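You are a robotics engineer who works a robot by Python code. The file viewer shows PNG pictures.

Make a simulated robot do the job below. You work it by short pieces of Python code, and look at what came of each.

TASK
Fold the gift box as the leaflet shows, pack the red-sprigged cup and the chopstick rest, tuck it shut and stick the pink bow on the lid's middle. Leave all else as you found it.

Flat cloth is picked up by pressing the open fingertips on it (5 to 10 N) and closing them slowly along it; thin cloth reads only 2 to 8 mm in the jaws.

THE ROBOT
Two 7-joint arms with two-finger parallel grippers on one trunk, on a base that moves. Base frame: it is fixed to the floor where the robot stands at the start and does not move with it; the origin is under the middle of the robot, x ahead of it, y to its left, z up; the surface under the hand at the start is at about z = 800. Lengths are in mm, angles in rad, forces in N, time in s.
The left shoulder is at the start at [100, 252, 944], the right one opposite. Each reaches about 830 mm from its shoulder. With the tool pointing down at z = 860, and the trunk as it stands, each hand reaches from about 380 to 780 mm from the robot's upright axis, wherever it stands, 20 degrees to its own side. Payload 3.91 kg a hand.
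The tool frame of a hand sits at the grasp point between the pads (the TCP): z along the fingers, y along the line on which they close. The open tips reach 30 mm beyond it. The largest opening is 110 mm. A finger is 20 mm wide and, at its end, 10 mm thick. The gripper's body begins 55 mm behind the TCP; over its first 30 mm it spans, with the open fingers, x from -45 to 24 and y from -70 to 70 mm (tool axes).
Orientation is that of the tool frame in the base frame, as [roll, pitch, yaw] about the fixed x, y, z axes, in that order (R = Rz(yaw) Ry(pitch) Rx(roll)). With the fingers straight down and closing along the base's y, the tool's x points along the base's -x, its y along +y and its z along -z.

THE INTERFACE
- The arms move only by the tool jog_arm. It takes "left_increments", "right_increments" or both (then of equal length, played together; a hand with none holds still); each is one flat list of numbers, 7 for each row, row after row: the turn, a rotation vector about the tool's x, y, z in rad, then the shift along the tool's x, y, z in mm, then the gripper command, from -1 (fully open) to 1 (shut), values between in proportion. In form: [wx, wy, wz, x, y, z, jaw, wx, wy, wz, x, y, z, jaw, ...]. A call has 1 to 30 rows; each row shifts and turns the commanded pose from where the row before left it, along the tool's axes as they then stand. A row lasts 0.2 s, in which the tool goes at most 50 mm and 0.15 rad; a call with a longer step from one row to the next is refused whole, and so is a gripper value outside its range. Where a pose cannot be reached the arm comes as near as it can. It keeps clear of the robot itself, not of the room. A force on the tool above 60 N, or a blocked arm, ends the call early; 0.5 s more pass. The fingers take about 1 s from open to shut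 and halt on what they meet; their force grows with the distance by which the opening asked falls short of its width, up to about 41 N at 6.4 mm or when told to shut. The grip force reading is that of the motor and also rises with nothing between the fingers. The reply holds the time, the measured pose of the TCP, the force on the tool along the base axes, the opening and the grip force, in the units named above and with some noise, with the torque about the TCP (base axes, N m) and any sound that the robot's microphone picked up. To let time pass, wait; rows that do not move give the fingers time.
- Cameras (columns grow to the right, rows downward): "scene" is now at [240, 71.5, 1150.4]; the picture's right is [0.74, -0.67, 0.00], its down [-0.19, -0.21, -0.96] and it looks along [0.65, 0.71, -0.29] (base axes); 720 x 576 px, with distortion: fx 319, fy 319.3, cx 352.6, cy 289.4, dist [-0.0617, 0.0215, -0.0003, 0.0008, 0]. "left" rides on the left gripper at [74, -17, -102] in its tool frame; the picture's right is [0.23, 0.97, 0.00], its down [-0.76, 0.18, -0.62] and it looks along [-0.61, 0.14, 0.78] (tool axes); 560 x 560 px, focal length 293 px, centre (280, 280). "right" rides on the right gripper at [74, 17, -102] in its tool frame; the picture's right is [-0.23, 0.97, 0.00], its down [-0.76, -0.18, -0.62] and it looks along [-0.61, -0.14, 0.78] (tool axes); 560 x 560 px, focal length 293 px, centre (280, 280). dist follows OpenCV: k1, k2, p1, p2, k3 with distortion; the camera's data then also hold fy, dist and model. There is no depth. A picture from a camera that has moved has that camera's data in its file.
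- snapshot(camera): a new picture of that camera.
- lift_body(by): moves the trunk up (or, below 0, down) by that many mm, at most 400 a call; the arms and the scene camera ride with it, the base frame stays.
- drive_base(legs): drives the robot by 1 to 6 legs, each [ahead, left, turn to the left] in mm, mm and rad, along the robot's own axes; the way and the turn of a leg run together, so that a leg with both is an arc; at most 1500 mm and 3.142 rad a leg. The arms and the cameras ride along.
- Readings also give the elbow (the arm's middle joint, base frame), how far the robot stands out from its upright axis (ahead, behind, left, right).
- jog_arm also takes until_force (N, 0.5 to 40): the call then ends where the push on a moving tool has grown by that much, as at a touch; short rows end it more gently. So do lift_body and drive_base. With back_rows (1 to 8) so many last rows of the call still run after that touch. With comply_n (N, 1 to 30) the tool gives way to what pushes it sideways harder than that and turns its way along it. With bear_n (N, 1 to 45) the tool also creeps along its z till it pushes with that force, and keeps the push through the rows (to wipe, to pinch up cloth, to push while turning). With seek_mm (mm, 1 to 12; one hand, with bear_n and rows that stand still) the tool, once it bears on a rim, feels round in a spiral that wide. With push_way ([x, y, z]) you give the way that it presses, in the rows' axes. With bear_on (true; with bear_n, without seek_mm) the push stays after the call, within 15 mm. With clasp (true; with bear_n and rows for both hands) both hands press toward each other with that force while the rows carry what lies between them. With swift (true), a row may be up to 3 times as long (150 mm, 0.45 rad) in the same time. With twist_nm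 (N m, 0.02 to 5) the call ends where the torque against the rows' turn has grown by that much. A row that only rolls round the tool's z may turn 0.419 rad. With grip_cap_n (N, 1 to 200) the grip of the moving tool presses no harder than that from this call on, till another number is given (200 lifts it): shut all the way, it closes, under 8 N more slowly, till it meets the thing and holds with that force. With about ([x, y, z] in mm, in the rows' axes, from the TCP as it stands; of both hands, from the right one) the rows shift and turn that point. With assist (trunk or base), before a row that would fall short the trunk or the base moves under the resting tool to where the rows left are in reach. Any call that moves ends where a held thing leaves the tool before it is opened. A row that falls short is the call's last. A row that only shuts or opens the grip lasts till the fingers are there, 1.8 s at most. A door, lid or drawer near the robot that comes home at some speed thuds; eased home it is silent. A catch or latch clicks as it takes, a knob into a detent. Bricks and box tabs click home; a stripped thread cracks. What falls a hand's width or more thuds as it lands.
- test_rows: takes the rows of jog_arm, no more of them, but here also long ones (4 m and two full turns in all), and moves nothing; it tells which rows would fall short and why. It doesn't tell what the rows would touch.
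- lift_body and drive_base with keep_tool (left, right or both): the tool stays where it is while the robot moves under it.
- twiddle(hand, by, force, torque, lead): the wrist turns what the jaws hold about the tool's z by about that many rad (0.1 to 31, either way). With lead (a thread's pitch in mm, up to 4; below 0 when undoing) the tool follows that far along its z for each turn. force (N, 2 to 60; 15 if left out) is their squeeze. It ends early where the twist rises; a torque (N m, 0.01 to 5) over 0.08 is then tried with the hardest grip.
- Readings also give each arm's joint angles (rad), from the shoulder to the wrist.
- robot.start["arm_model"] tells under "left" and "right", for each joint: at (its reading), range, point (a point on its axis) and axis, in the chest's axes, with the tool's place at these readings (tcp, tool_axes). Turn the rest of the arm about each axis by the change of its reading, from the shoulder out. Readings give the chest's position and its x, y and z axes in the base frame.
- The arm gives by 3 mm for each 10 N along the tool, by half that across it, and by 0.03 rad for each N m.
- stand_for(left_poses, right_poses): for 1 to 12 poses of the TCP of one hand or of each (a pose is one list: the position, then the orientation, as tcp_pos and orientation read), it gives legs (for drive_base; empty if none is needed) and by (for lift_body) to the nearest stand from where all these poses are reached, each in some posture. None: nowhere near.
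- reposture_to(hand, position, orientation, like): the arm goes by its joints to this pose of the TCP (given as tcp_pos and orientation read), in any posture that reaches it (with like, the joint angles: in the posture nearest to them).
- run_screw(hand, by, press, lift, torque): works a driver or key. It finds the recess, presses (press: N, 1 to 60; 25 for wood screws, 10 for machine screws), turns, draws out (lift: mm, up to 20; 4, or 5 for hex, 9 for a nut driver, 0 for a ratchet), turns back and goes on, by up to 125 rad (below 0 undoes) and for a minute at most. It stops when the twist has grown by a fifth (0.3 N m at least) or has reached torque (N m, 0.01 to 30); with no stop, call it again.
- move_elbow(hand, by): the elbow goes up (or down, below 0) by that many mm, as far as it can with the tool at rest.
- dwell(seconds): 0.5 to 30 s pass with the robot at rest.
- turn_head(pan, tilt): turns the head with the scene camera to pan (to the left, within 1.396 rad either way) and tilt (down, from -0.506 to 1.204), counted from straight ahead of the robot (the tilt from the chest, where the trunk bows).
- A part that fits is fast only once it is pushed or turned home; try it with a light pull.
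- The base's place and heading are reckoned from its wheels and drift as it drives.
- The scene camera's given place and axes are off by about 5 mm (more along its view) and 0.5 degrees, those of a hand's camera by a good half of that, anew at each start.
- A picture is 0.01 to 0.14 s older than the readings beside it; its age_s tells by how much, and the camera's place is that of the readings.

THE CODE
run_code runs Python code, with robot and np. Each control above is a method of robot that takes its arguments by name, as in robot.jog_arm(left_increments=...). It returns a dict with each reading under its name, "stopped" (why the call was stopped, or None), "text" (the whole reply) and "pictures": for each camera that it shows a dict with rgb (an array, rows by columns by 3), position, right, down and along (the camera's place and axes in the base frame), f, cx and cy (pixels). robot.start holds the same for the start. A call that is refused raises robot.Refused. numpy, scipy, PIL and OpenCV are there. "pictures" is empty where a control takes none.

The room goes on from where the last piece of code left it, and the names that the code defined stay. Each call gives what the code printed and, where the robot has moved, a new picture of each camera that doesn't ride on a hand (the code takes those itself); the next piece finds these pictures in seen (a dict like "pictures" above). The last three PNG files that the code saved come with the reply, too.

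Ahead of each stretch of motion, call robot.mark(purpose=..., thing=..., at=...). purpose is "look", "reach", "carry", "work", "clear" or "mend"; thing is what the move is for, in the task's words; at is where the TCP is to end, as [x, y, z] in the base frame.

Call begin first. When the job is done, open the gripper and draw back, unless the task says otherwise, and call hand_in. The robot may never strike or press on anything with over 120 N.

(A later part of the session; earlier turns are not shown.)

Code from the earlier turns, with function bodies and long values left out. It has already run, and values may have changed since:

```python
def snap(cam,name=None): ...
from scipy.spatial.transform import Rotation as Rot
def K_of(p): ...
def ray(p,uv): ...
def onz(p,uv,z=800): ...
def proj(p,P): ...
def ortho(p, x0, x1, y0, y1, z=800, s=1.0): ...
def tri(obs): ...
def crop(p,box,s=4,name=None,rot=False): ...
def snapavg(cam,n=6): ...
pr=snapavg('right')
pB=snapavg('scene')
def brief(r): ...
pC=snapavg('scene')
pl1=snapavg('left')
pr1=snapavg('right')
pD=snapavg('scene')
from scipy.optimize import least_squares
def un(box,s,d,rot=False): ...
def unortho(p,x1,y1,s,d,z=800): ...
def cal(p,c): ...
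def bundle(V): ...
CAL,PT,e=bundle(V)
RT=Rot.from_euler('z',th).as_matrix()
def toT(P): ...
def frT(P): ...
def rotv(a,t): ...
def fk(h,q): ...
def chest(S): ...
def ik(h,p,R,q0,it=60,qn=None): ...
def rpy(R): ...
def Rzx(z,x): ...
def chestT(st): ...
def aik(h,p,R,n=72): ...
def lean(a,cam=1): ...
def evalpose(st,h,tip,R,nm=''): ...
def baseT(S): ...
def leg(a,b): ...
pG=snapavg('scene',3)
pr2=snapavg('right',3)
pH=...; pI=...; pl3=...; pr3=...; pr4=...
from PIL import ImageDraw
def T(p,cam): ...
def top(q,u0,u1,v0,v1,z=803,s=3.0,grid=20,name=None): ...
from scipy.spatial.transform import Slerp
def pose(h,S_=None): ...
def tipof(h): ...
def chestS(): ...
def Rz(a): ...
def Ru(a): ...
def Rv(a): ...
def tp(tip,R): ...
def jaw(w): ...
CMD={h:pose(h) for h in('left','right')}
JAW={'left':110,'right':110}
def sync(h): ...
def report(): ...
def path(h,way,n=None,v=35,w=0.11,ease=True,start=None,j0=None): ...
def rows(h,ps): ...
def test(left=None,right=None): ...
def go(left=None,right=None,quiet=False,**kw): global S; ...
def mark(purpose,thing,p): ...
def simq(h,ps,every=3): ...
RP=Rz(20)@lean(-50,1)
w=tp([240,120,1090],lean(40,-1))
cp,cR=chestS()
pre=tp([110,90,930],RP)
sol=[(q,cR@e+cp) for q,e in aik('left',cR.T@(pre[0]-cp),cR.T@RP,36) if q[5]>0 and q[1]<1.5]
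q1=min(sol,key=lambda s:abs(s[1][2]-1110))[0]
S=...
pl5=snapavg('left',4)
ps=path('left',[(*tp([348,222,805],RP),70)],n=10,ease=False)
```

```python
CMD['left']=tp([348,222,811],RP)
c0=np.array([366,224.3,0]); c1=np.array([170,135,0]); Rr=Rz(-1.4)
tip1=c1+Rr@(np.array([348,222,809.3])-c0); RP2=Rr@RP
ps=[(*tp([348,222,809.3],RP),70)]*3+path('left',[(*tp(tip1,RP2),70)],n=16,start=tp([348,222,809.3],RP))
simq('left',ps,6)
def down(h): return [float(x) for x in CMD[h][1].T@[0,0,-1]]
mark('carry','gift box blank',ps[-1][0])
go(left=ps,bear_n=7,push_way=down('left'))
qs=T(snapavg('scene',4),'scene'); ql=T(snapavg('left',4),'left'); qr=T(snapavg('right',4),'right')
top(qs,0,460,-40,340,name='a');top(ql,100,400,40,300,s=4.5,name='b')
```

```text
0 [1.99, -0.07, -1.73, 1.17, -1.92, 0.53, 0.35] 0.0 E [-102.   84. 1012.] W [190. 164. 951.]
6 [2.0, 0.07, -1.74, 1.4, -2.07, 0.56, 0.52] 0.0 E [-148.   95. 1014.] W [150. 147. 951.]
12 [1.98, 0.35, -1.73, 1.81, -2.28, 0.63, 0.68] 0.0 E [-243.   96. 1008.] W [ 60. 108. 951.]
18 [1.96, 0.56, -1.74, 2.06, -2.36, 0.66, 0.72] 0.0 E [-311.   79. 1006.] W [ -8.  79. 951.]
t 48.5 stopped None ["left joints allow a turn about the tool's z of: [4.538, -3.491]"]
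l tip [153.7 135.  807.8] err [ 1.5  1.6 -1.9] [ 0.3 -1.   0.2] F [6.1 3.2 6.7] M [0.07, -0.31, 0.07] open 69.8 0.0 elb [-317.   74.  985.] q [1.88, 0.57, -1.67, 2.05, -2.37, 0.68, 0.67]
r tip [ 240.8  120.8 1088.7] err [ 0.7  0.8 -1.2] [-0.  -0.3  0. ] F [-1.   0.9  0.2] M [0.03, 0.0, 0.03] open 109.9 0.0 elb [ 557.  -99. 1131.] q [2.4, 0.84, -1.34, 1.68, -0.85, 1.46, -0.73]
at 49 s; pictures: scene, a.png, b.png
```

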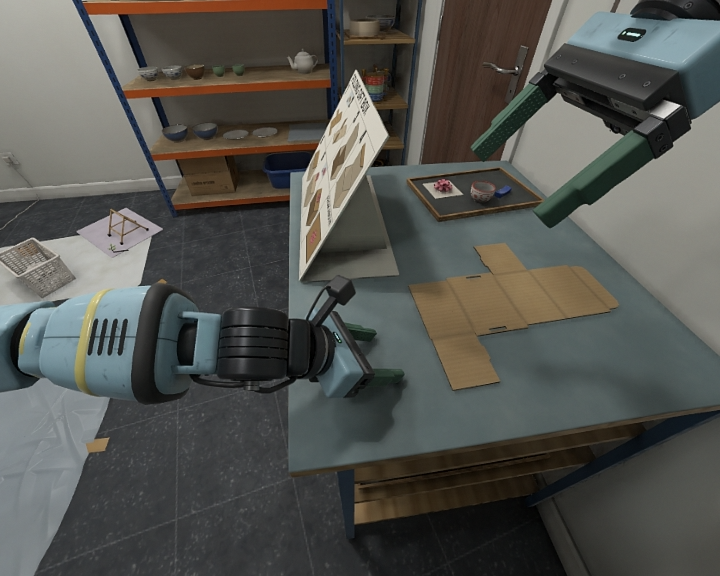

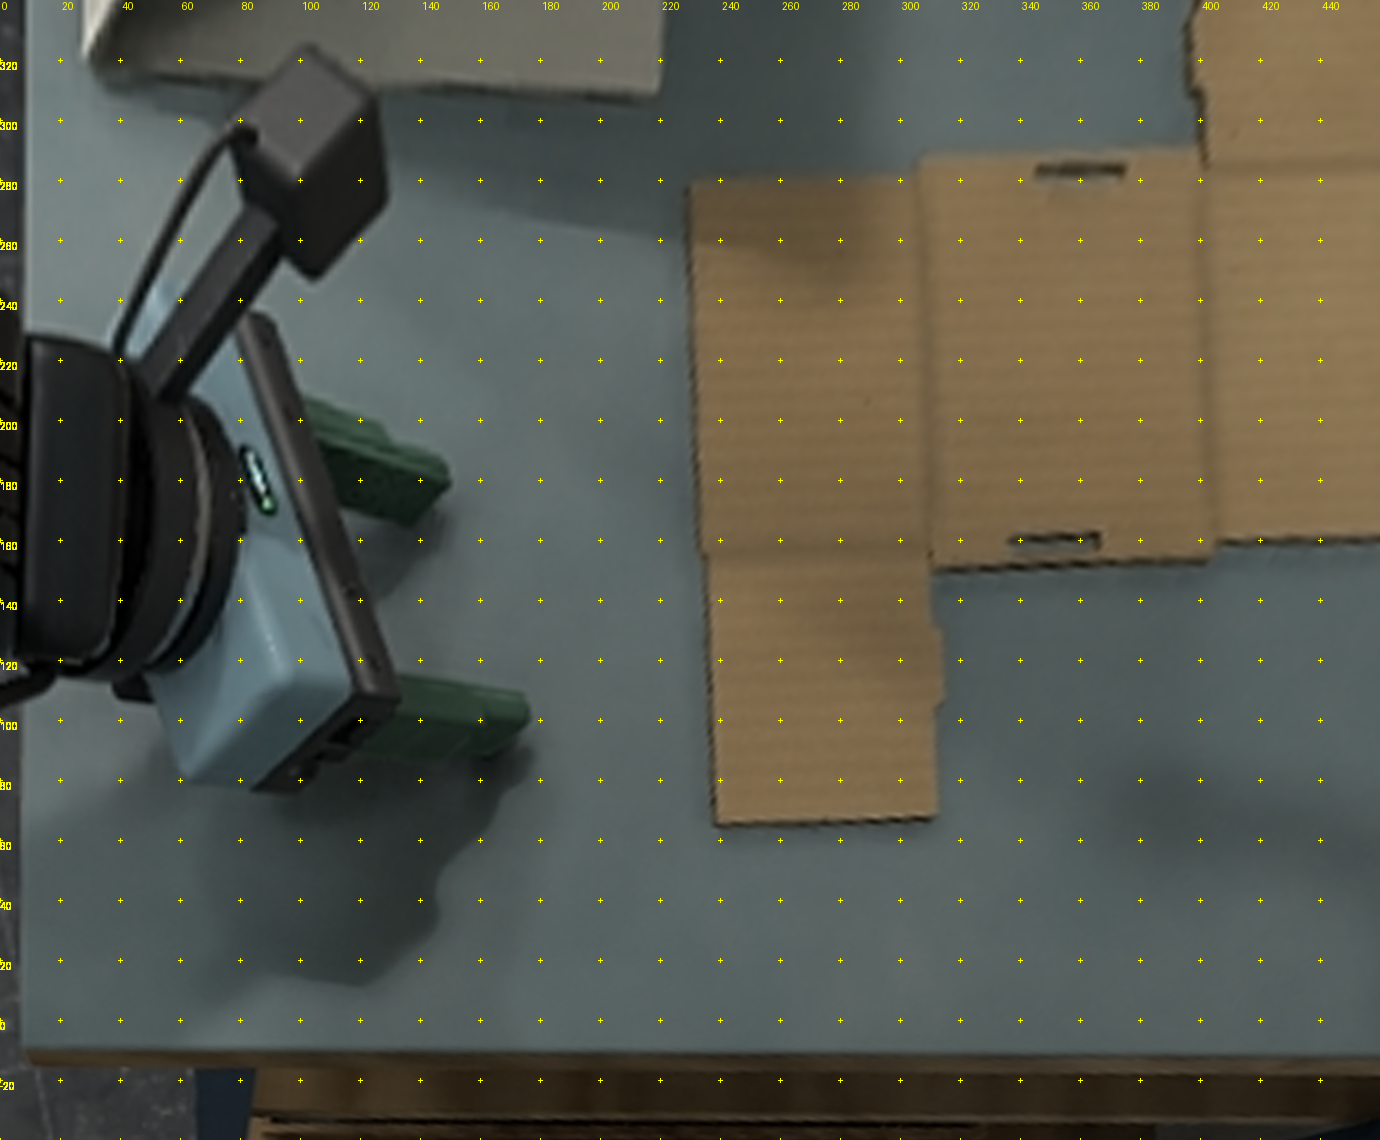

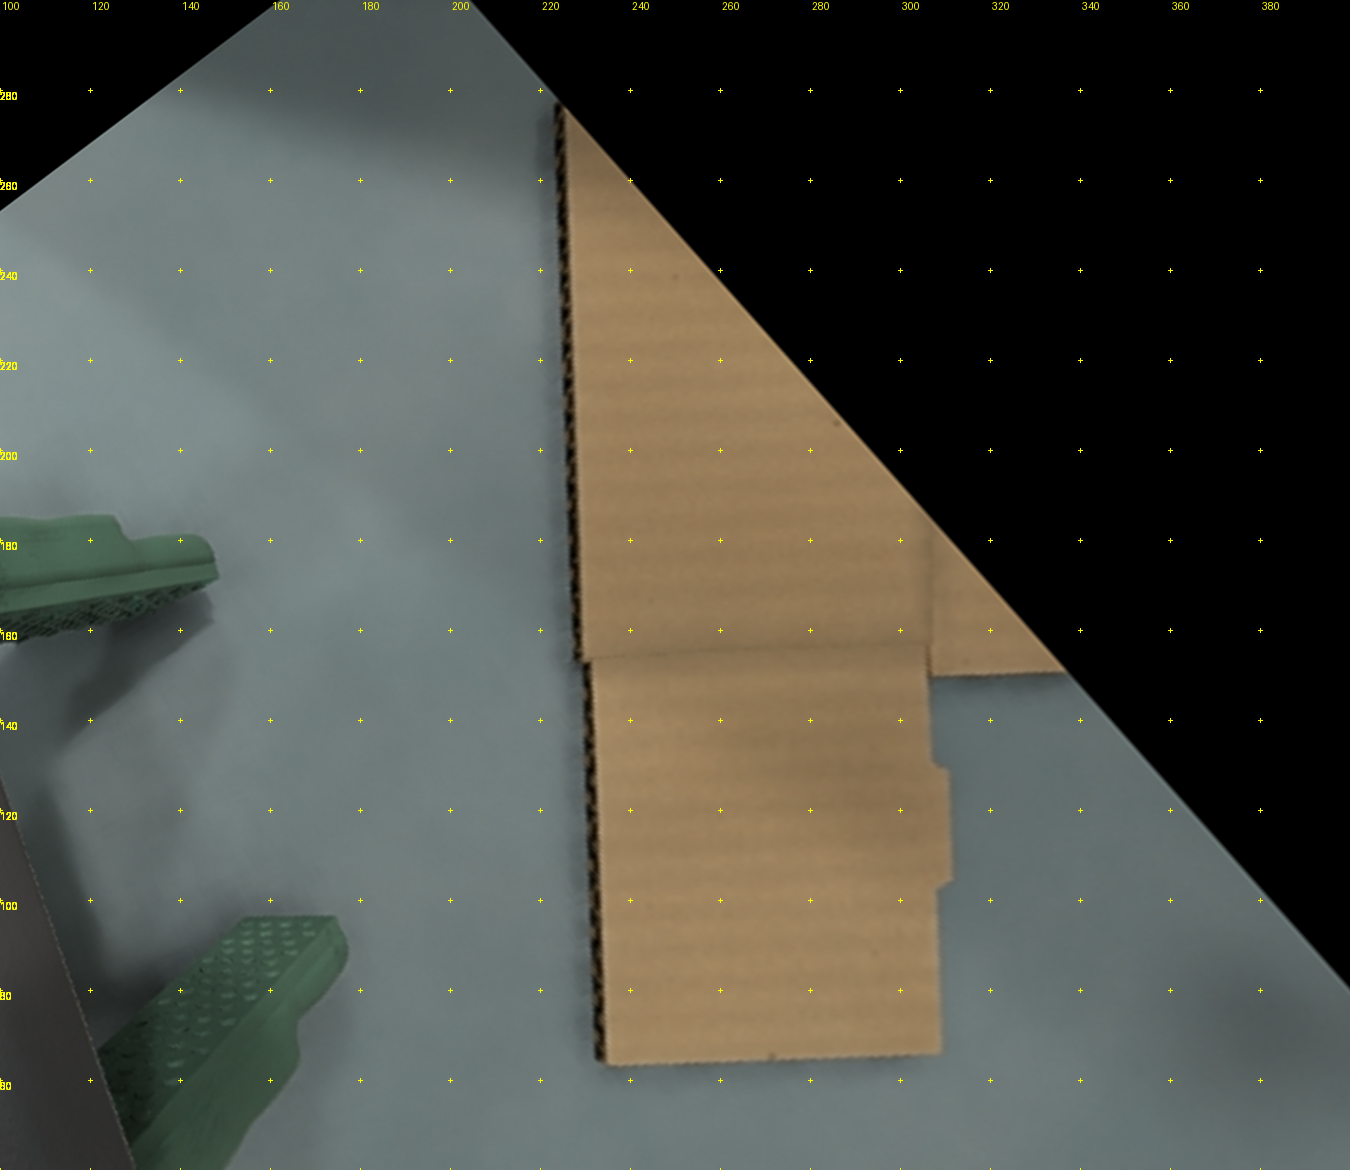

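```python
from scipy.ndimage import map_coordinates
G=dict(xf=123,xa0=121.5,xa1=47.5,hb=47,yb=68,yw=62,ya=151,xl=214,yl=63,xt=244.5,z=802.2)
def segs(g):
    s=[((-g['xf'],g['yw']),(-g['xf'],-g['yw'])),((-g['xa0'],-g['yw']),(-g['xa0'],-g['ya'])),((-g['xa0'],-g['ya']),(-g['xa1'],-g['ya'])),
       ((-g['xa1'],-g['ya']),(-g['xa1'],-118)),((-g['xa1'],-86),(-g['xa1'],-g['yb'])),((-g['hb'],-g['yb']),(-22,-g['yb'])),((14,-g['yb']),(g['hb'],-g['yb'])),((g['hb'],-g['yw']),(124,-g['yw'])),((124,-g['yl']),(g['xl'],-g['yl'])),
       ((g['xt'],-40),(g['xt'],40)),((g['xl'],g['yl']),(124,g['yl'])),((g['xa0'],g['yw']),(g['xa0'],g['ya'])),((g['xa0'],g['ya']),(g['xa1'],g['ya'])),((g['xa1'],g['ya']),(g['xa1'],118)),((g['xa1'],86),(g['xa1'],g['yb'])),
       ((g['hb'],g['yb']),(22,g['yb'])),((-14,g['yb']),(-g['hb'],g['yb'])),((-g['hb'],g['yw']),(-g['xf'],g['yw']))]
    return np.array(s,float)
NS=[max(1,int(np.linalg.norm(b-a)/8)) for a,b in segs(G)]
def samples(g,bp):
    P=[];N=[]
    for (a,b),n in zip(segs(g),NS):
        L=np.linalg.norm(b-a);d=(b-a)/L
        for t in (np.linspace(7,L-7,n) if n>1 else [L/2]): P.append([*(a+d*t),g['z']]);N.append([d[1],-d[0],0])
    R=Rz(bp[2]); return np.array(P)@R.T+[bp[0],bp[1],0],np.array(N)@R.T
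def findedges(q,P,N,rng=5):
    im=q['rgb'].astype(float); F=im[...,0]-im[...,2]; uv=proj(q,P); tg=proj(q,P+np.cross(N,[0,0,1]))-uv; tg/=np.linalg.norm(tg,axis=1,keepdims=True)+1e-9
    nn=np.c_[tg[:,1],-tg[:,0]]; o=proj(q,P+N)-uv; sc=np.sum(o*nn,1); nn*=np.sign(sc)[:,None]; out=[]
    for i in range(len(P)):
        L=max(4,rng*abs(sc[i]))
        if not(L+2<uv[i,0]<im.shape[1]-L-2 and L+2<uv[i,1]<im.shape[0]-L-2): continue
        t=np.arange(-L,L+.01,.25); pts=uv[i]+t[:,None]*nn[i]
        f=np.mean([map_coordinates(F,(pts+k*tg[i]).T[::-1],order=1) for k in(-1,0,1)],0); a,b=f[:4].mean(),f[-4:].mean()
        co=im[int(pts[-1,1]),int(pts[-1,0])]
        if a<22 or b>5 or abs(co[1]-co[2])>12 or co[1]<45: continue
        j=np.argmax(f<(a+b)/2); tt=t[j-1]+.25*(f[j-1]-(a+b)/2)/(f[j-1]-f[j]); out.append((i,*(uv[i]+tt*nn[i]),*nn[i]))
    return np.array(out).reshape(-1,5)
pJ=snapavg('scene'); pl6=snapavg('left'); pr6=snapavg('right')
VW=[('scene',pB,0),('scene',pC,0),('scene',pD,0),('right',pr,0),('right',pr1,0),('left',pl1,0),('scene',pG,3),('right',pr2,3),('scene',pH,1),('scene',pI,1),('right',pr3,1),('right',pr4,1),('left',pl3,1),('left',pl5,1),('scene',pJ,2),('left',pl6,2),('right',pr6,2)]
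BP=np.array([[360,231.5,1.6],[366,224.3,1.4],[355.5,221.4,2.1],[360,231.5,1.6]]); cams=['scene','left','right']; gk=list(G)
def calib(VW,BP,extra=None):
  global G,CAL
  for it in range(3):
    E=[findedges(T(p,c),*samples(G,BP[k])) for c,p,k in VW]
    def f(x):
        global CAL
        CAL={c:x[6*i:6*i+6] for i,c in enumerate(cams)}; g=dict(zip(gk,x[18:18+len(gk)])); B=x[18+len(gk):].reshape(-1,3); res=[]
        SP=[samples(g,b)[0] for b in B]
        for (c,p,k),e in zip(VW,E):
            if len(e): res.append(np.sum((proj(T(p,c),SP[k][e[:,0].astype(int)])-e[:,1:3])*e[:,3:5],1)/.6)
        for c in cams: res.append(CAL[c]/((1 if c=='scene' else .6)*np.array([4,4,6,.007,.007,.007])))
        res.append([(g['z']-802.2)/.4])
        if extra: res.append(extra())
        return np.concatenate(res)
    s=least_squares(f,np.r_[np.concatenate([CAL[c] for c in cams]),[G[k] for k in gk],BP.ravel()],x_scale='jac',loss='soft_l1',max_nfev=15); f(s.x)
    G=dict(zip(gk,s.x[18:18+len(gk)])); BP=s.x[18+len(gk):].reshape(-1,3)
  print([len(e) for e in E],np.sqrt(np.mean(s.fun**2))*.6); print({k:round(v,1) for k,v in G.items()}); print({c:np.round(v,4).tolist() for c,v in CAL.items()}); print(np.round(BP,2).tolist())
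  return BP
BP=calib(VW,BP)
def fingers(h,S_=None):
    p,R=pose(h,S_); w=(S_ or S)[h+'_opening']/2
    return [np.array([[10,s*w,-10],[10,s*w,30],[-10,s*w,30],[-10,s*w,-10]])@R.T+p for s in(1,-1)]
def overlay(q,polys,box=None,s=2,name='a',rot=False):
    box=box or (0,0,q['rgb'].shape[1],q['rgb'].shape[0]); im=crop(q,box,s); d=ImageDraw.Draw(im)
    for P in polys:
        P=np.array(P,float)
        for a,b in zip(P[:-1],P[1:]):
            uv=proj(q,np.linspace(a,b,6))
            if uv.min()>-5000: d.line([tuple(x) for x in (uv+.5-box[:2])*s],fill=(255,0,0))
    if rot: im=im.rotate(180)
    im.save(name+'.png')
overlay(T(pl6,'left'),fingers('left'),(120,170,420,330),4,'a'); overlay(T(pr6,'right'),fingers('right'),(120,170,440,330),4,'b')
```

```text
[71, 71, 70, 47, 64, 53, 82, 62, 82, 82, 71, 68, 12, 11, 82, 40, 38] 0.45708985966967364
{'xf': np.float64(124.4), 'xa0': np.float64(123.6), 'xa1': np.float64(49.2), 'hb': np.float64(393.1), 'yb': np.float64(67.2), 'yw': np.float64(64.8), 'ya': np.float64(151.1), 'xl': np.float64(-492.4), 'yl': np.float64(63.0), 'xt': np.float64(244.3), 'z': np.float64(802.2)}
{'scene': [0.3617, 4.5087, 4.0603, 0.0001, -0.0008, 0.0016], 'left': [0.6156, -0.6416, 3.1774, -0.0022, -0.0029, -0.0061], 'right': [1.5819, -0.8893, -4.4934, -0.0042, 0.0023, 0.0002]}
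[[359.64, 232.73, 1.94], [365.47, 224.52, 1.67], [354.92, 221.28, 2.44], [361.48, 228.9, 1.76]]
at 49 s; pictures: a.png, b.png
```

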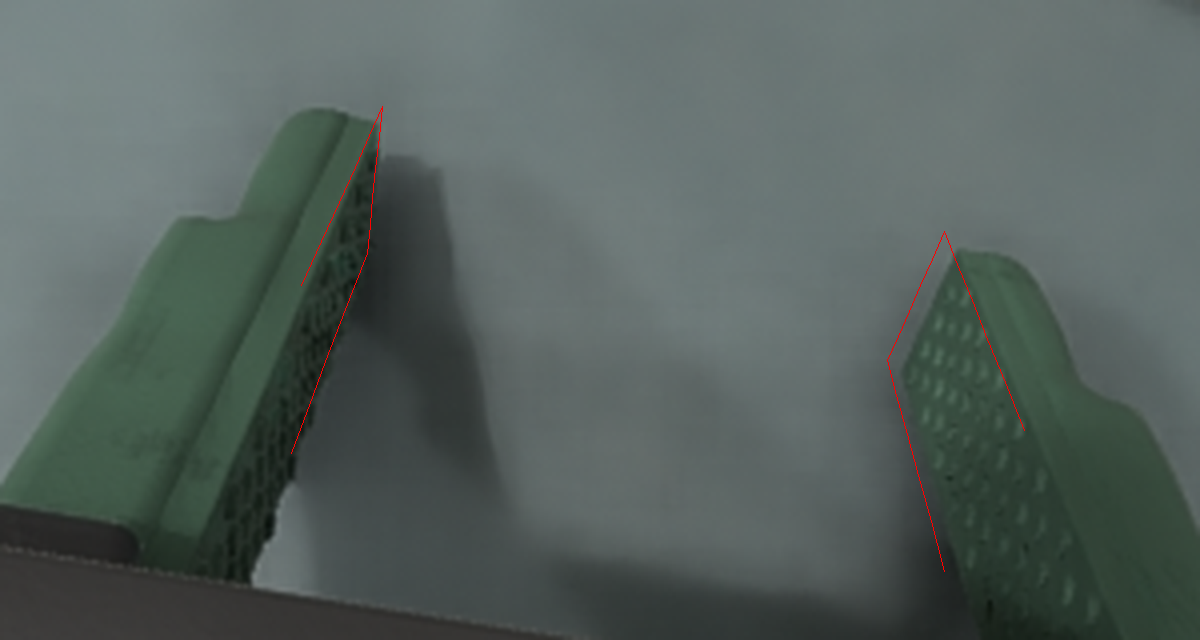

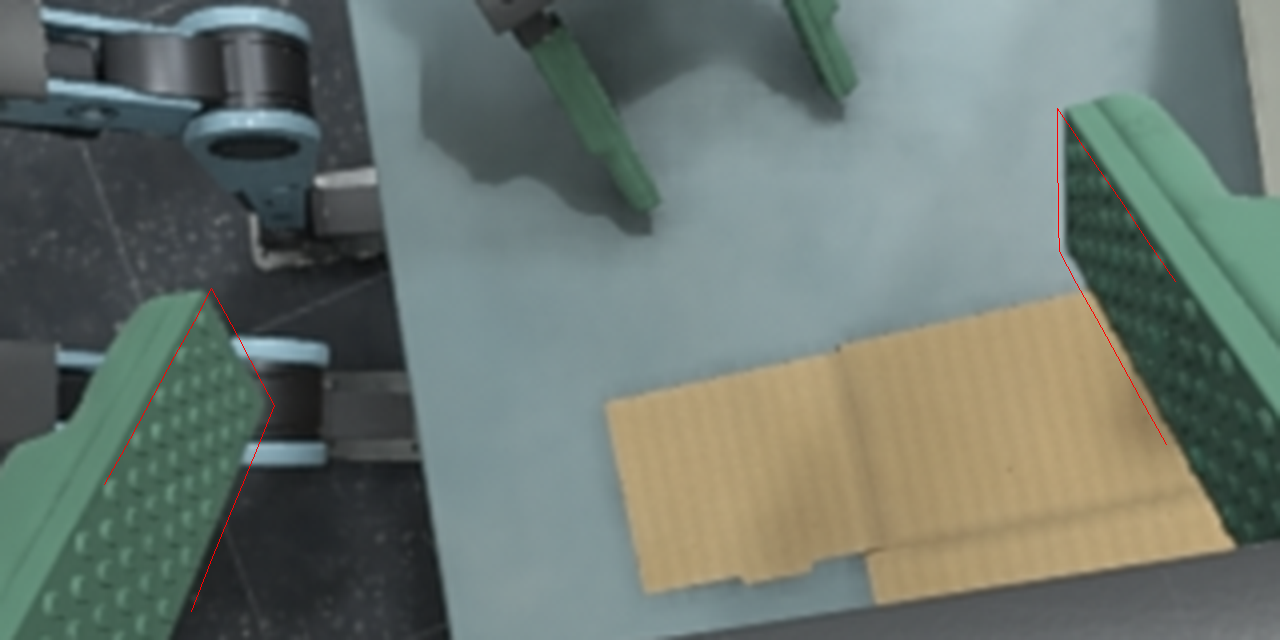

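```python
G=dict(xf=123,xa0=121.5,xa1=47.5,hb=47,yb=68,yw=62,ya=151,xl=214,yl=63,xt=244.5,z=802.2); gk=[k for k in G if k not in('hb','xl')]
FL_=np.concatenate([f[1:3] for f in fingers('left')]); FR_=np.concatenate([f[1:3] for f in fingers('right')])
oL=np.array([(958,251),(903,374),(380,121),(367,262)])/4+(119.5,169.5); oR=np.array([(1065,108),(1068,250),(203,291),(268,405)])/4+(119.5,169.5)
def extra(): return np.r_[(proj(T(pl6,'left'),FL_)-oL).ravel()[:7],(proj(T(pr6,'right'),FR_)-oR).ravel()]/.25
BP=calib(VW,BP,extra); print(extra()*.25)
def Bf(P,bp=None):
    bp=BPc if bp is None else bp
    return np.array(P,float)@Rz(bp[2]).T+[bp[0],bp[1],0]
BPc=BP[2].copy()
def outline(): return [Bf(np.c_[s,[G['z']]*2]) for s in segs(G)]
overlay(T(pl6,'left'),outline()+fingers('left'),(0,0,560,330),2.5,'a'); overlay(T(pJ,'scene'),outline()+fingers('left'),(340,230,640,410),4.5,'b')
def leanv(a): a=np.radians(a); return Rzx([0,np.sin(a),-np.cos(a)],[0,1,0])
RB=Rz(BPc[2])@leanv(20)
ps=path('right',[(*tp(Bf([85,110,900]),RB),100),(*tp(Bf([85,147,818]),RB),96)]); simq('right',ps); test(right=ps)
```

```text
Traceback (most recent call last):
  File "code20", line 46, in calib
    s=least_squares(f,np.r_[np.concatenate([CAL[c] for c in cams]),[G[k] for k in gk],BP.ravel()],x_scale='jac',loss='soft_l1',max_nfev=15); f(s.x)
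  File "code20", line 39, in f
    SP=[samples(g,b)[0] for b in B]
        ~~~~~~~^^^^^
  File "code20", line 13, in samples
    for (a,b),n in zip(segs(g),NS):
                       ~~~~^^^
  File "code20", line 6, in segs
    ((-g['xa1'],-g['ya']),(-g['xa1'],-118)),((-g['xa1'],-86),(-g['xa1'],-g['yb'])),((-g['hb'],-g['yb']),(-22,-g['yb'])),((14,-g['yb']),(g['hb'],-g['yb'])),((g['hb'],-g['yw']),(124,-g['yw'])),((124,-g['yl']),(g['xl'],-g['yl'])),
                                                                                      ~^^^^^^
KeyError: 'hb'
at 49 s; pictures: none, as the robot has not moved
```

```python
_segs=segs
def segs(g): return _segs({**g,'hb':47,'xl':214})
BP=calib(VW,BP,extra); print(extra()*.25)
def Bf(P,bp=None):
    bp=BPc if bp is None else bp
    return np.array(P,float)@Rz(bp[2]).T+[bp[0],bp[1],0]
BPc=BP[2].copy()
def outline(): return [Bf(np.c_[s,[G['z']]*2]) for s in segs(G)]
overlay(T(pl6,'left'),outline()+fingers('left'),(0,0,560,330),2.5,'a'); overlay(T(pJ,'scene'),outline()+fingers('left'),(340,230,640,410),4.5,'b')
def leanv(a): a=np.radians(a); return Rzx([0,np.sin(a),-np.cos(a)],[0,1,0])
RB=Rz(BPc[2])@leanv(20)
ps=path('right',[(*tp(Bf([85,110,900]),RB),100),(*tp(Bf([85,147,818]),RB),96)]); simq('right',ps); test(right=ps)
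```

```text
[120, 108, 119, 69, 112, 70, 130, 98, 130, 130, 116, 107, 16, 42, 130, 43, 40] 0.35044950045666295
{'xf': np.float64(124.9), 'xa0': np.float64(123.0), 'xa1': np.float64(48.6), 'yb': np.float64(68.7), 'yw': np.float64(63.2), 'ya': np.float64(152.1), 'yl': np.float64(63.0), 'xt': np.float64(244.5), 'z': np.float64(800.8)}
{'scene': [0.277, 5.0365, 4.5052, 0.0008, -0.0006, 0.0017], 'left': [-0.3781, -3.4596, 4.3306, -0.0087, -0.0041, -0.0017], 'right': [1.532, -1.3736, -2.6471, -0.0053, 0.0025, 0.0004]}
[[361.07, 232.46, 1.41], [366.25, 225.73, 1.13], [355.62, 222.51, 1.91], [363.16, 228.99, 1.3]]
[-0.5 -1.8 -1.3 -0.4  2.  -0.   1.6 -0.5 -0.3 -0.9  0.4  1.  -0.5  0.7
  0.6]
0 [2.39, 0.85, -1.36, 1.68, -0.89, 1.43, -0.68] 0.0 E [ 560. -103. 1131.] W [ 388.  123. 1251.]
3 [2.39, 0.88, -1.44, 1.66, -1.01, 1.36, -0.52] 0.0 E [ 566. -109. 1126.] W [ 406.  135. 1226.]
6 [2.39, 0.87, -1.55, 1.58, -1.19, 1.28, -0.27] 0.0 E [ 564. -106. 1122.] W [ 423.  159. 1191.]
9 [2.37, 0.79, -1.68, 1.42, -1.38, 1.22, 0.03] 0.0 E [ 548.  -84. 1119.] W [ 432.  200. 1151.]
12 [2.33, 0.65, -1.77, 1.15, -1.48, 1.21, 0.27] 0.0 E [ 514.  -49. 1111.] W [ 438.  250. 1114.]
15 [2.19, 0.51, -1.78, 0.89, -1.49, 1.12, 0.21] 0.0 E [ 477.  -18. 1075.] W [ 439.  287. 1047.]
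16 [2.15, 0.46, -1.78, 0.78, -1.48, 1.09, 0.16] 0.0 E [ 462.   -9. 1061.] W [ 438.  297. 1025.]
test: every row is in reach
at 49 s; pictures: scene, a.png, b.png
```

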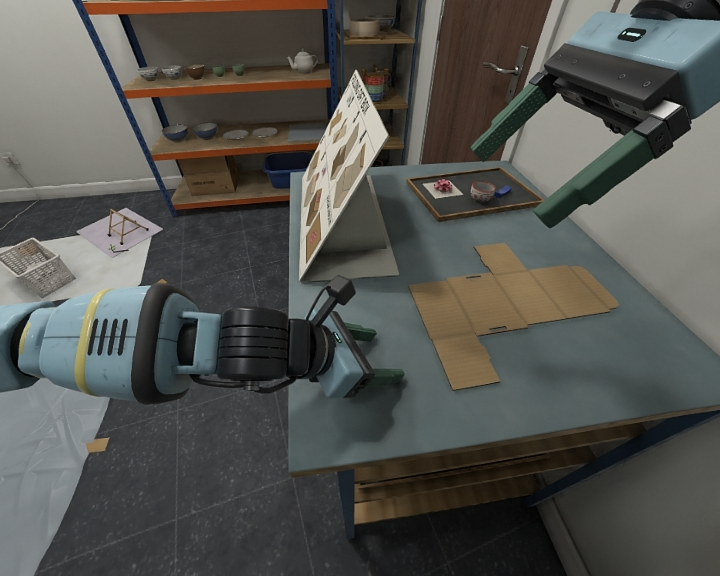

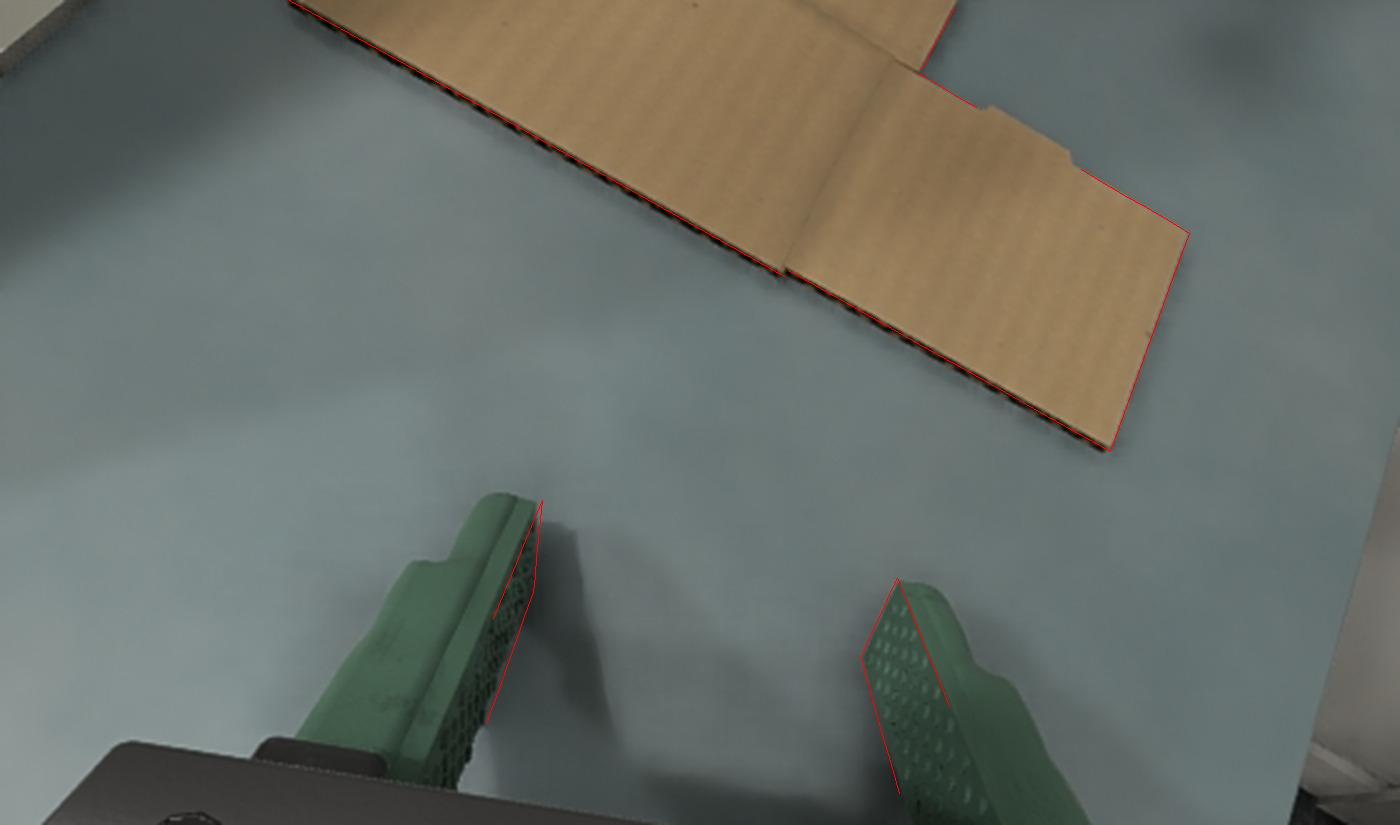

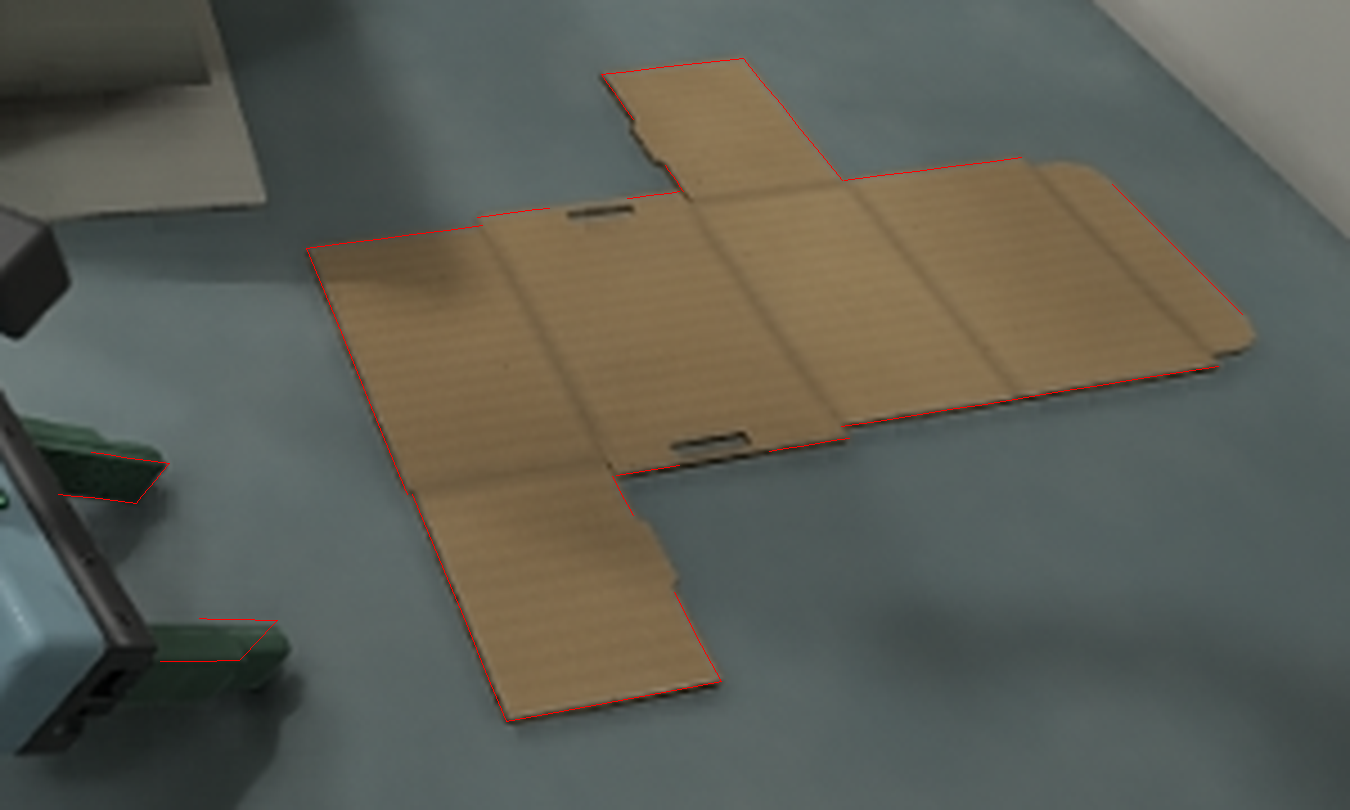

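```python
Rm=Slerp([0,1],Rot.from_matrix([CMD['right'][1],RB]))
ps=path('right',[(*tp([290,225,1030],Rm(.35).as_matrix()),108),(*tp(Bf([70,120,890]),Rm(.9).as_matrix()),100),(*tp(Bf([85.6,147,816]),RB),92)]); simq('right',ps)
CMD['left']=tp([152.2,133.5,806],RP2)
pl_=path('left',[(*tp([152.2,133.5,823],RP2),70)],n=4); pl_+=[pl_[-1]]*(len(ps)-4)
mark('reach','gift box far side flap',ps[-1][0])
go(left=pl_,right=ps)
pr7=snapavg('right'); q=T(pr7,'right')
overlay(q,outline()+fingers('right'),(0,0,560,350),2.5,'a')
```

```text
0 [2.4, 0.84, -1.36, 1.67, -0.89, 1.43, -0.68] 0.0 E [ 557. -100. 1132.] W [ 385.  126. 1252.]
3 [2.4, 0.82, -1.44, 1.59, -1.01, 1.37, -0.53] 0.0 E [ 554.  -95. 1131.] W [ 396.  151. 1231.]
6 [2.38, 0.79, -1.56, 1.48, -1.18, 1.28, -0.31] 0.0 E [ 546.  -84. 1126.] W [ 409.  185. 1194.]
9 [2.34, 0.72, -1.68, 1.3, -1.34, 1.19, -0.06] 0.0 E [ 532.  -66. 1115.] W [ 429.  224. 1139.]
12 [2.28, 0.6, -1.77, 1.04, -1.43, 1.15, 0.12] 0.0 E [ 500.  -36. 1098.] W [ 441.  267. 1091.]
15 [2.15, 0.46, -1.8, 0.78, -1.45, 1.08, 0.15] 0.0 E [ 461.   -8. 1062.] W [ 439.  297. 1023.]
t 52.4 stopped None ["left joints allow a turn about the tool's z of: [4.538, -3.491]", "right joints allow a turn about the tool's z of: [2.793, -3.142]"]
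l tip [151.3 132.1 822.2] err [-1.  -1.4 -0.8] [-0.1 -0.1  0.2] F [0.2 0.  0. ] M [-0.01, 0.0, 0.01] open 69.8 0.0 elb [-315.   75.  999.] q [1.92, 0.57, -1.66, 2.08, -2.32, 0.71, 0.66]
r tip [438.7 374.4 816.1] err [2.5 2.1 0.1] [-0.  -0.   0.1] F [0.5 0.6 0.7] M [-0.01, -0.01, -0.02] open 91.0 0.1 elb [ 458.   -8. 1059.] q [2.14, 0.45, -1.78, 0.75, -1.47, 1.09, 0.14]
at 52 s; pictures: scene, a.png
```

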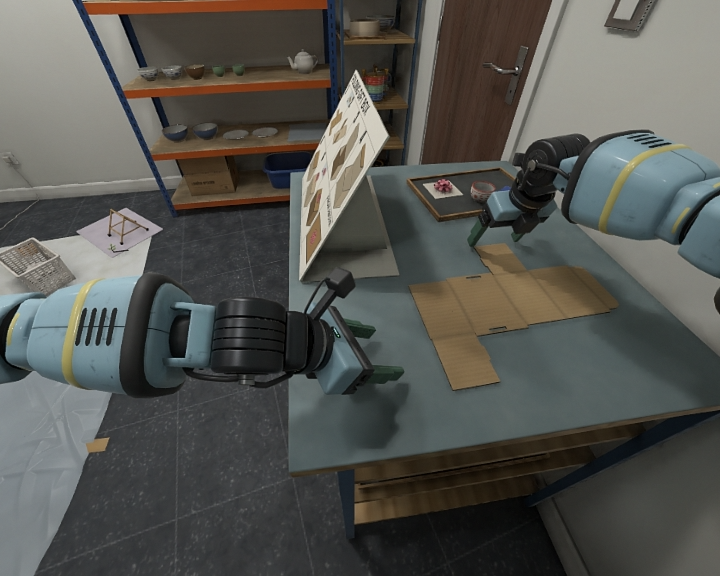

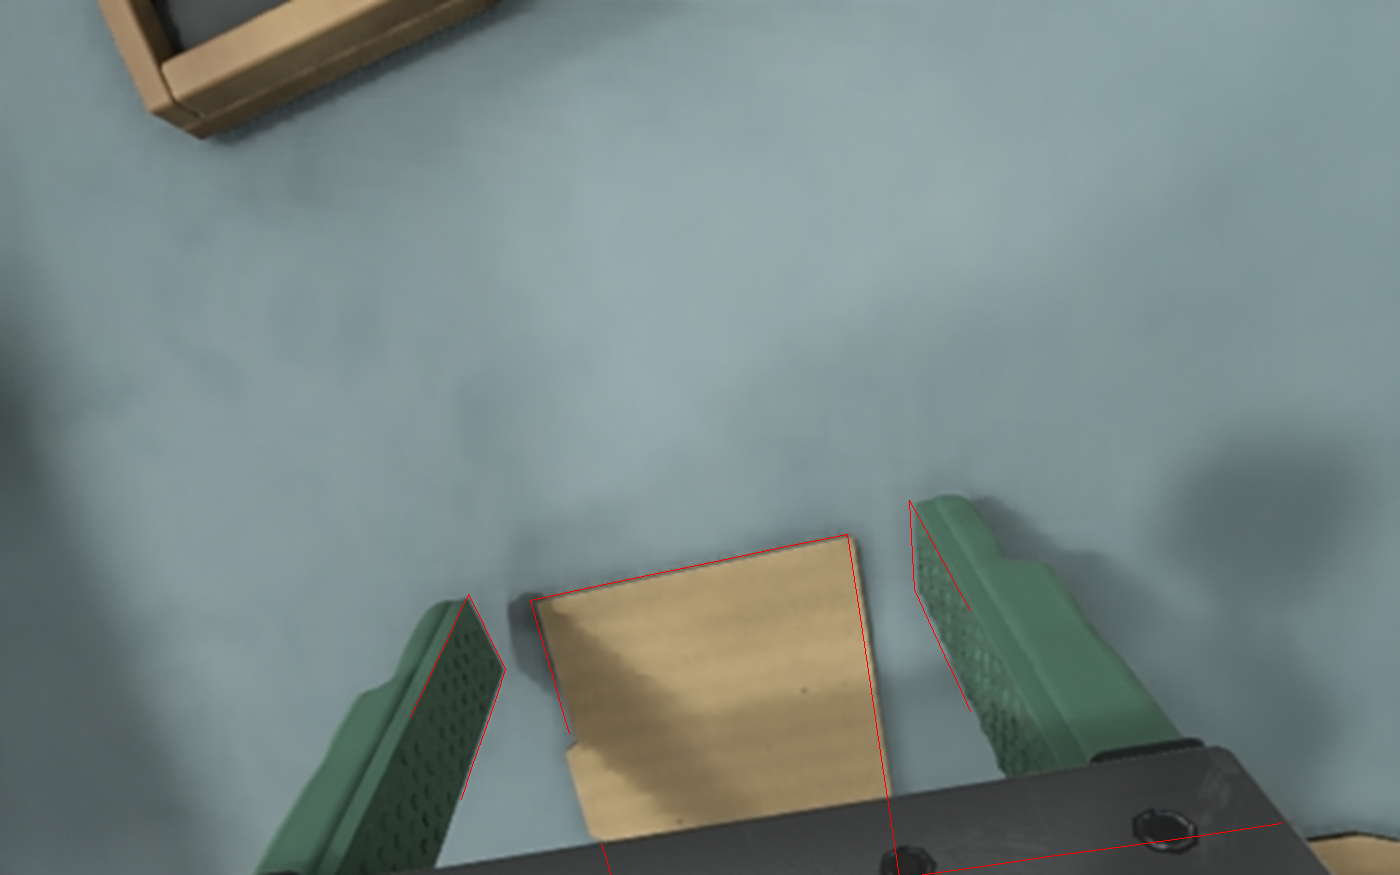

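```python
ps=path('right',[(*tp(Bf([84,145.5,803.0]),RB),88)],n=5); ps+=[ps[-1]]*3
go(right=ps)
```

```text
t 54.1 stopped None ['left_mean force: [0.11, 0.1, -0.01]', 'right_mean force: [0.38, 0.53, 1.53]', "right joints allow a turn about the tool's z of: [2.793, -3.142]"]
l tip [151.  132.3 822.1] err [-1.2 -1.3 -0.9] [-0.1 -0.1  0.3] F [ 0.8  0.3 -0.7] M [-0.02, -0.03, -0.01] open 69.8 0.1 elb [-315.   75.  999.] q [1.92, 0.57, -1.66, 2.08, -2.32, 0.71, 0.66]
r tip [436.9 372.6 803.4] err [2.1 1.8 0.4] [ 0.1 -0.1 -0. ] F [0.3 1.  1.1] M [0.06, 0.1, -0.05] open 87.8 0.0 elb [ 460.   -6. 1054.] q [2.12, 0.45, -1.78, 0.76, -1.47, 1.07, 0.15]
at 54 s; pictures: scene
```

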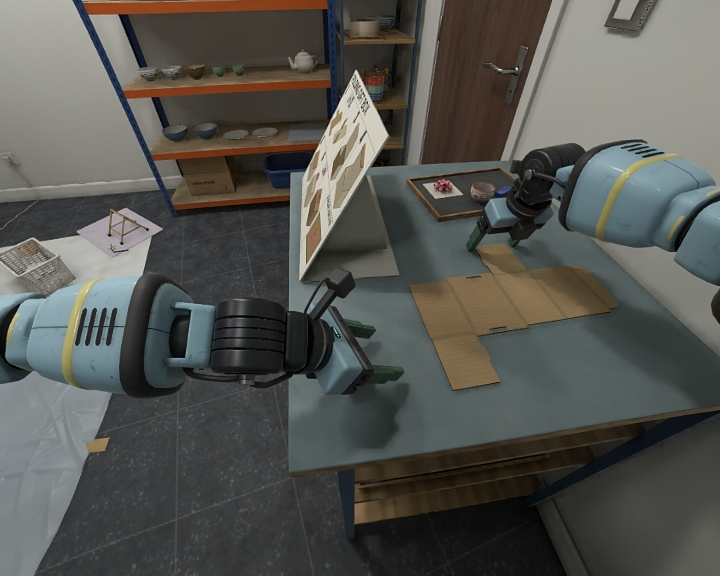

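```python
def hold(h,j=None,n=1): return [(*CMD[h],JAW[h] if j is None else j)]*n
go(right=hold('right',60,3),grip_cap_n=16)
q=T(snapavg('right',3),'right'); overlay(q,outline()+fingers('right'),(100,150,460,350),4,'a')
```

```text
t 55.7 stopped None ['left_mean force: [0.07, 0.04, 0.12]', 'right_mean force: [-0.91, 0.07, 2.89]', "right joints allow a turn about the tool's z of: [2.793, -3.142]"]
l tip [150.8 132.2 822.2] err [-1.4 -1.4 -0.8] [-0.1 -0.1  0.3] F [-0.4  0.2 -0.2] M [0.01, -0.0, 0.0] open 69.8 0.1 elb [-315.   75.  999.] q [1.92, 0.57, -1.66, 2.08, -2.32, 0.71, 0.66]
r tip [434.9 372.6 804.8] err [0.1 1.8 1.8] [ 0.2 -0.1 -0. ] F [-1.7  0.5  2.6] M [0.01, 0.14, -0.03] open 73.0 14.3 elb [ 459.   -8. 1050.] q [2.12, 0.45, -1.78, 0.77, -1.48, 1.07, 0.16]
at 56 s; pictures: scene, a.png
```

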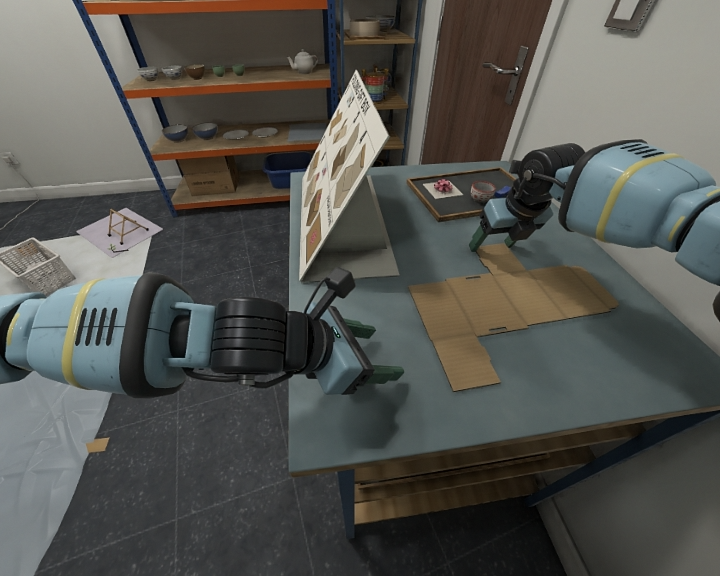

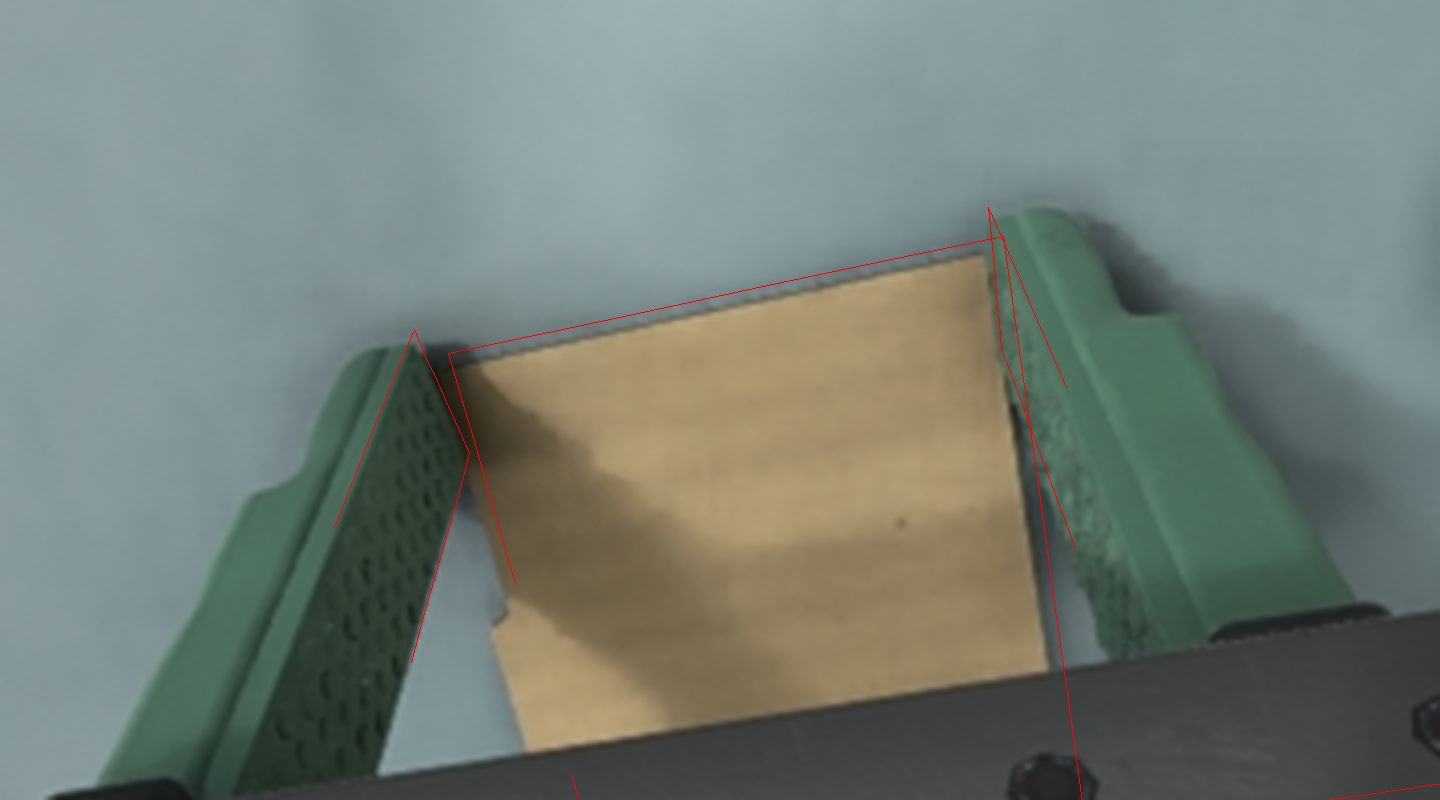

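```python
BPt=np.array([170,135,0.]); RB2=leanv(20)
ps=[(*tp(Bf([84,145.5,806.5]),RB),60)]
ps+=path('right',[(*tp(Bf([85,146.5,809],BPt),RB2),60)],n=14,start=ps[0][:2]); simq('right',ps,5)
mark('carry','gift box blank',ps[-1][0]); go(right=ps)
def fitblank(qs,bp,use=None,rngs=(9,5,4)):
    bp=np.array(bp,float); sid=np.repeat(np.arange(len(NS)),NS)
    for rng in rngs:
        E=[findedges(q,*samples(G,bp),rng) for q in qs]
        if use is not None: E=[e[np.isin(sid[e[:,0].astype(int)],use)] for e in E]
        f=lambda b:np.concatenate([np.sum((proj(q,samples(G,b)[0][e[:,0].astype(int)])-e[:,1:3])*e[:,3:5],1)/.6 for q,e in zip(qs,E) if len(e)])
        s=least_squares(f,bp,loss='soft_l1'); bp=s.x
    print('blank',np.round(bp,2).tolist(),[len(e) for e in E],round(float(np.sqrt(np.mean(s.fun**2))*.6),2)); return bp
def look(n=4):
    global qs,ql,qr
    qs=T(snapavg('scene',n),'scene'); ql=T(snapavg('left',n),'left'); qr=T(snapavg('right',n),'right')
look(); BPc=fitblank([qs,ql],BPt,use=[0,1,2,3,4,5,6,7,8,9,10,15,16,17])
overlay(qr,outline()+fingers('right'),(100,150,460,350),4,'a'); overlay(ql,outline()+fingers('right'),(0,0,560,350),2.5,'b',True)
```

```text
0 [2.13, 0.46, -1.78, 0.78, -1.48, 1.07, 0.16] 0.0 E [ 461.   -9. 1056.] W [ 437.  296. 1013.]
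5 [2.18, 0.52, -1.84, 1.11, -1.58, 1.05, 0.46] 0.0 E [ 478.  -20. 1071.] W [ 379.  267. 1014.]
10 [2.24, 0.5, -1.89, 1.39, -1.69, 1.07, 0.8] 0.0 E [ 473.  -17. 1086.] W [ 299.  228. 1015.]
14 [2.25, 0.46, -1.9, 1.49, -1.73, 1.09, 0.97] 0.0 E [ 461.  -11. 1091.] W [ 255.  206. 1016.]
t 59.1 stopped None ["right joints allow a turn about the tool's z of: [2.094, -3.84]"]
l tip [151.  132.4 822.1] err [-1.2 -1.2 -0.9] [-0.1 -0.1  0.3] F [ 1.3 -1.2 -0.5] M [0.01, 0.02, -0.01] open 69.8 0.0 elb [-314.   76.  997.] q [1.92, 0.57, -1.66, 2.08, -2.32, 0.71, 0.66]
r tip [255.6 284.2 808.4] err [ 0.5  2.8 -0.5] [-0.3 -0.3  0.2] F [ 0.5  0.4 -0.1] M [0.02, 0.01, -0.01] open 72.9 14.3 elb [ 458.   -7. 1091.] q [2.26, 0.45, -1.9, 1.48, -1.72, 1.09, 0.95]
blank [173.48, 137.75, -0.32] [67, 38] 1.47
at 59 s; pictures: scene, a.png, b.png
```

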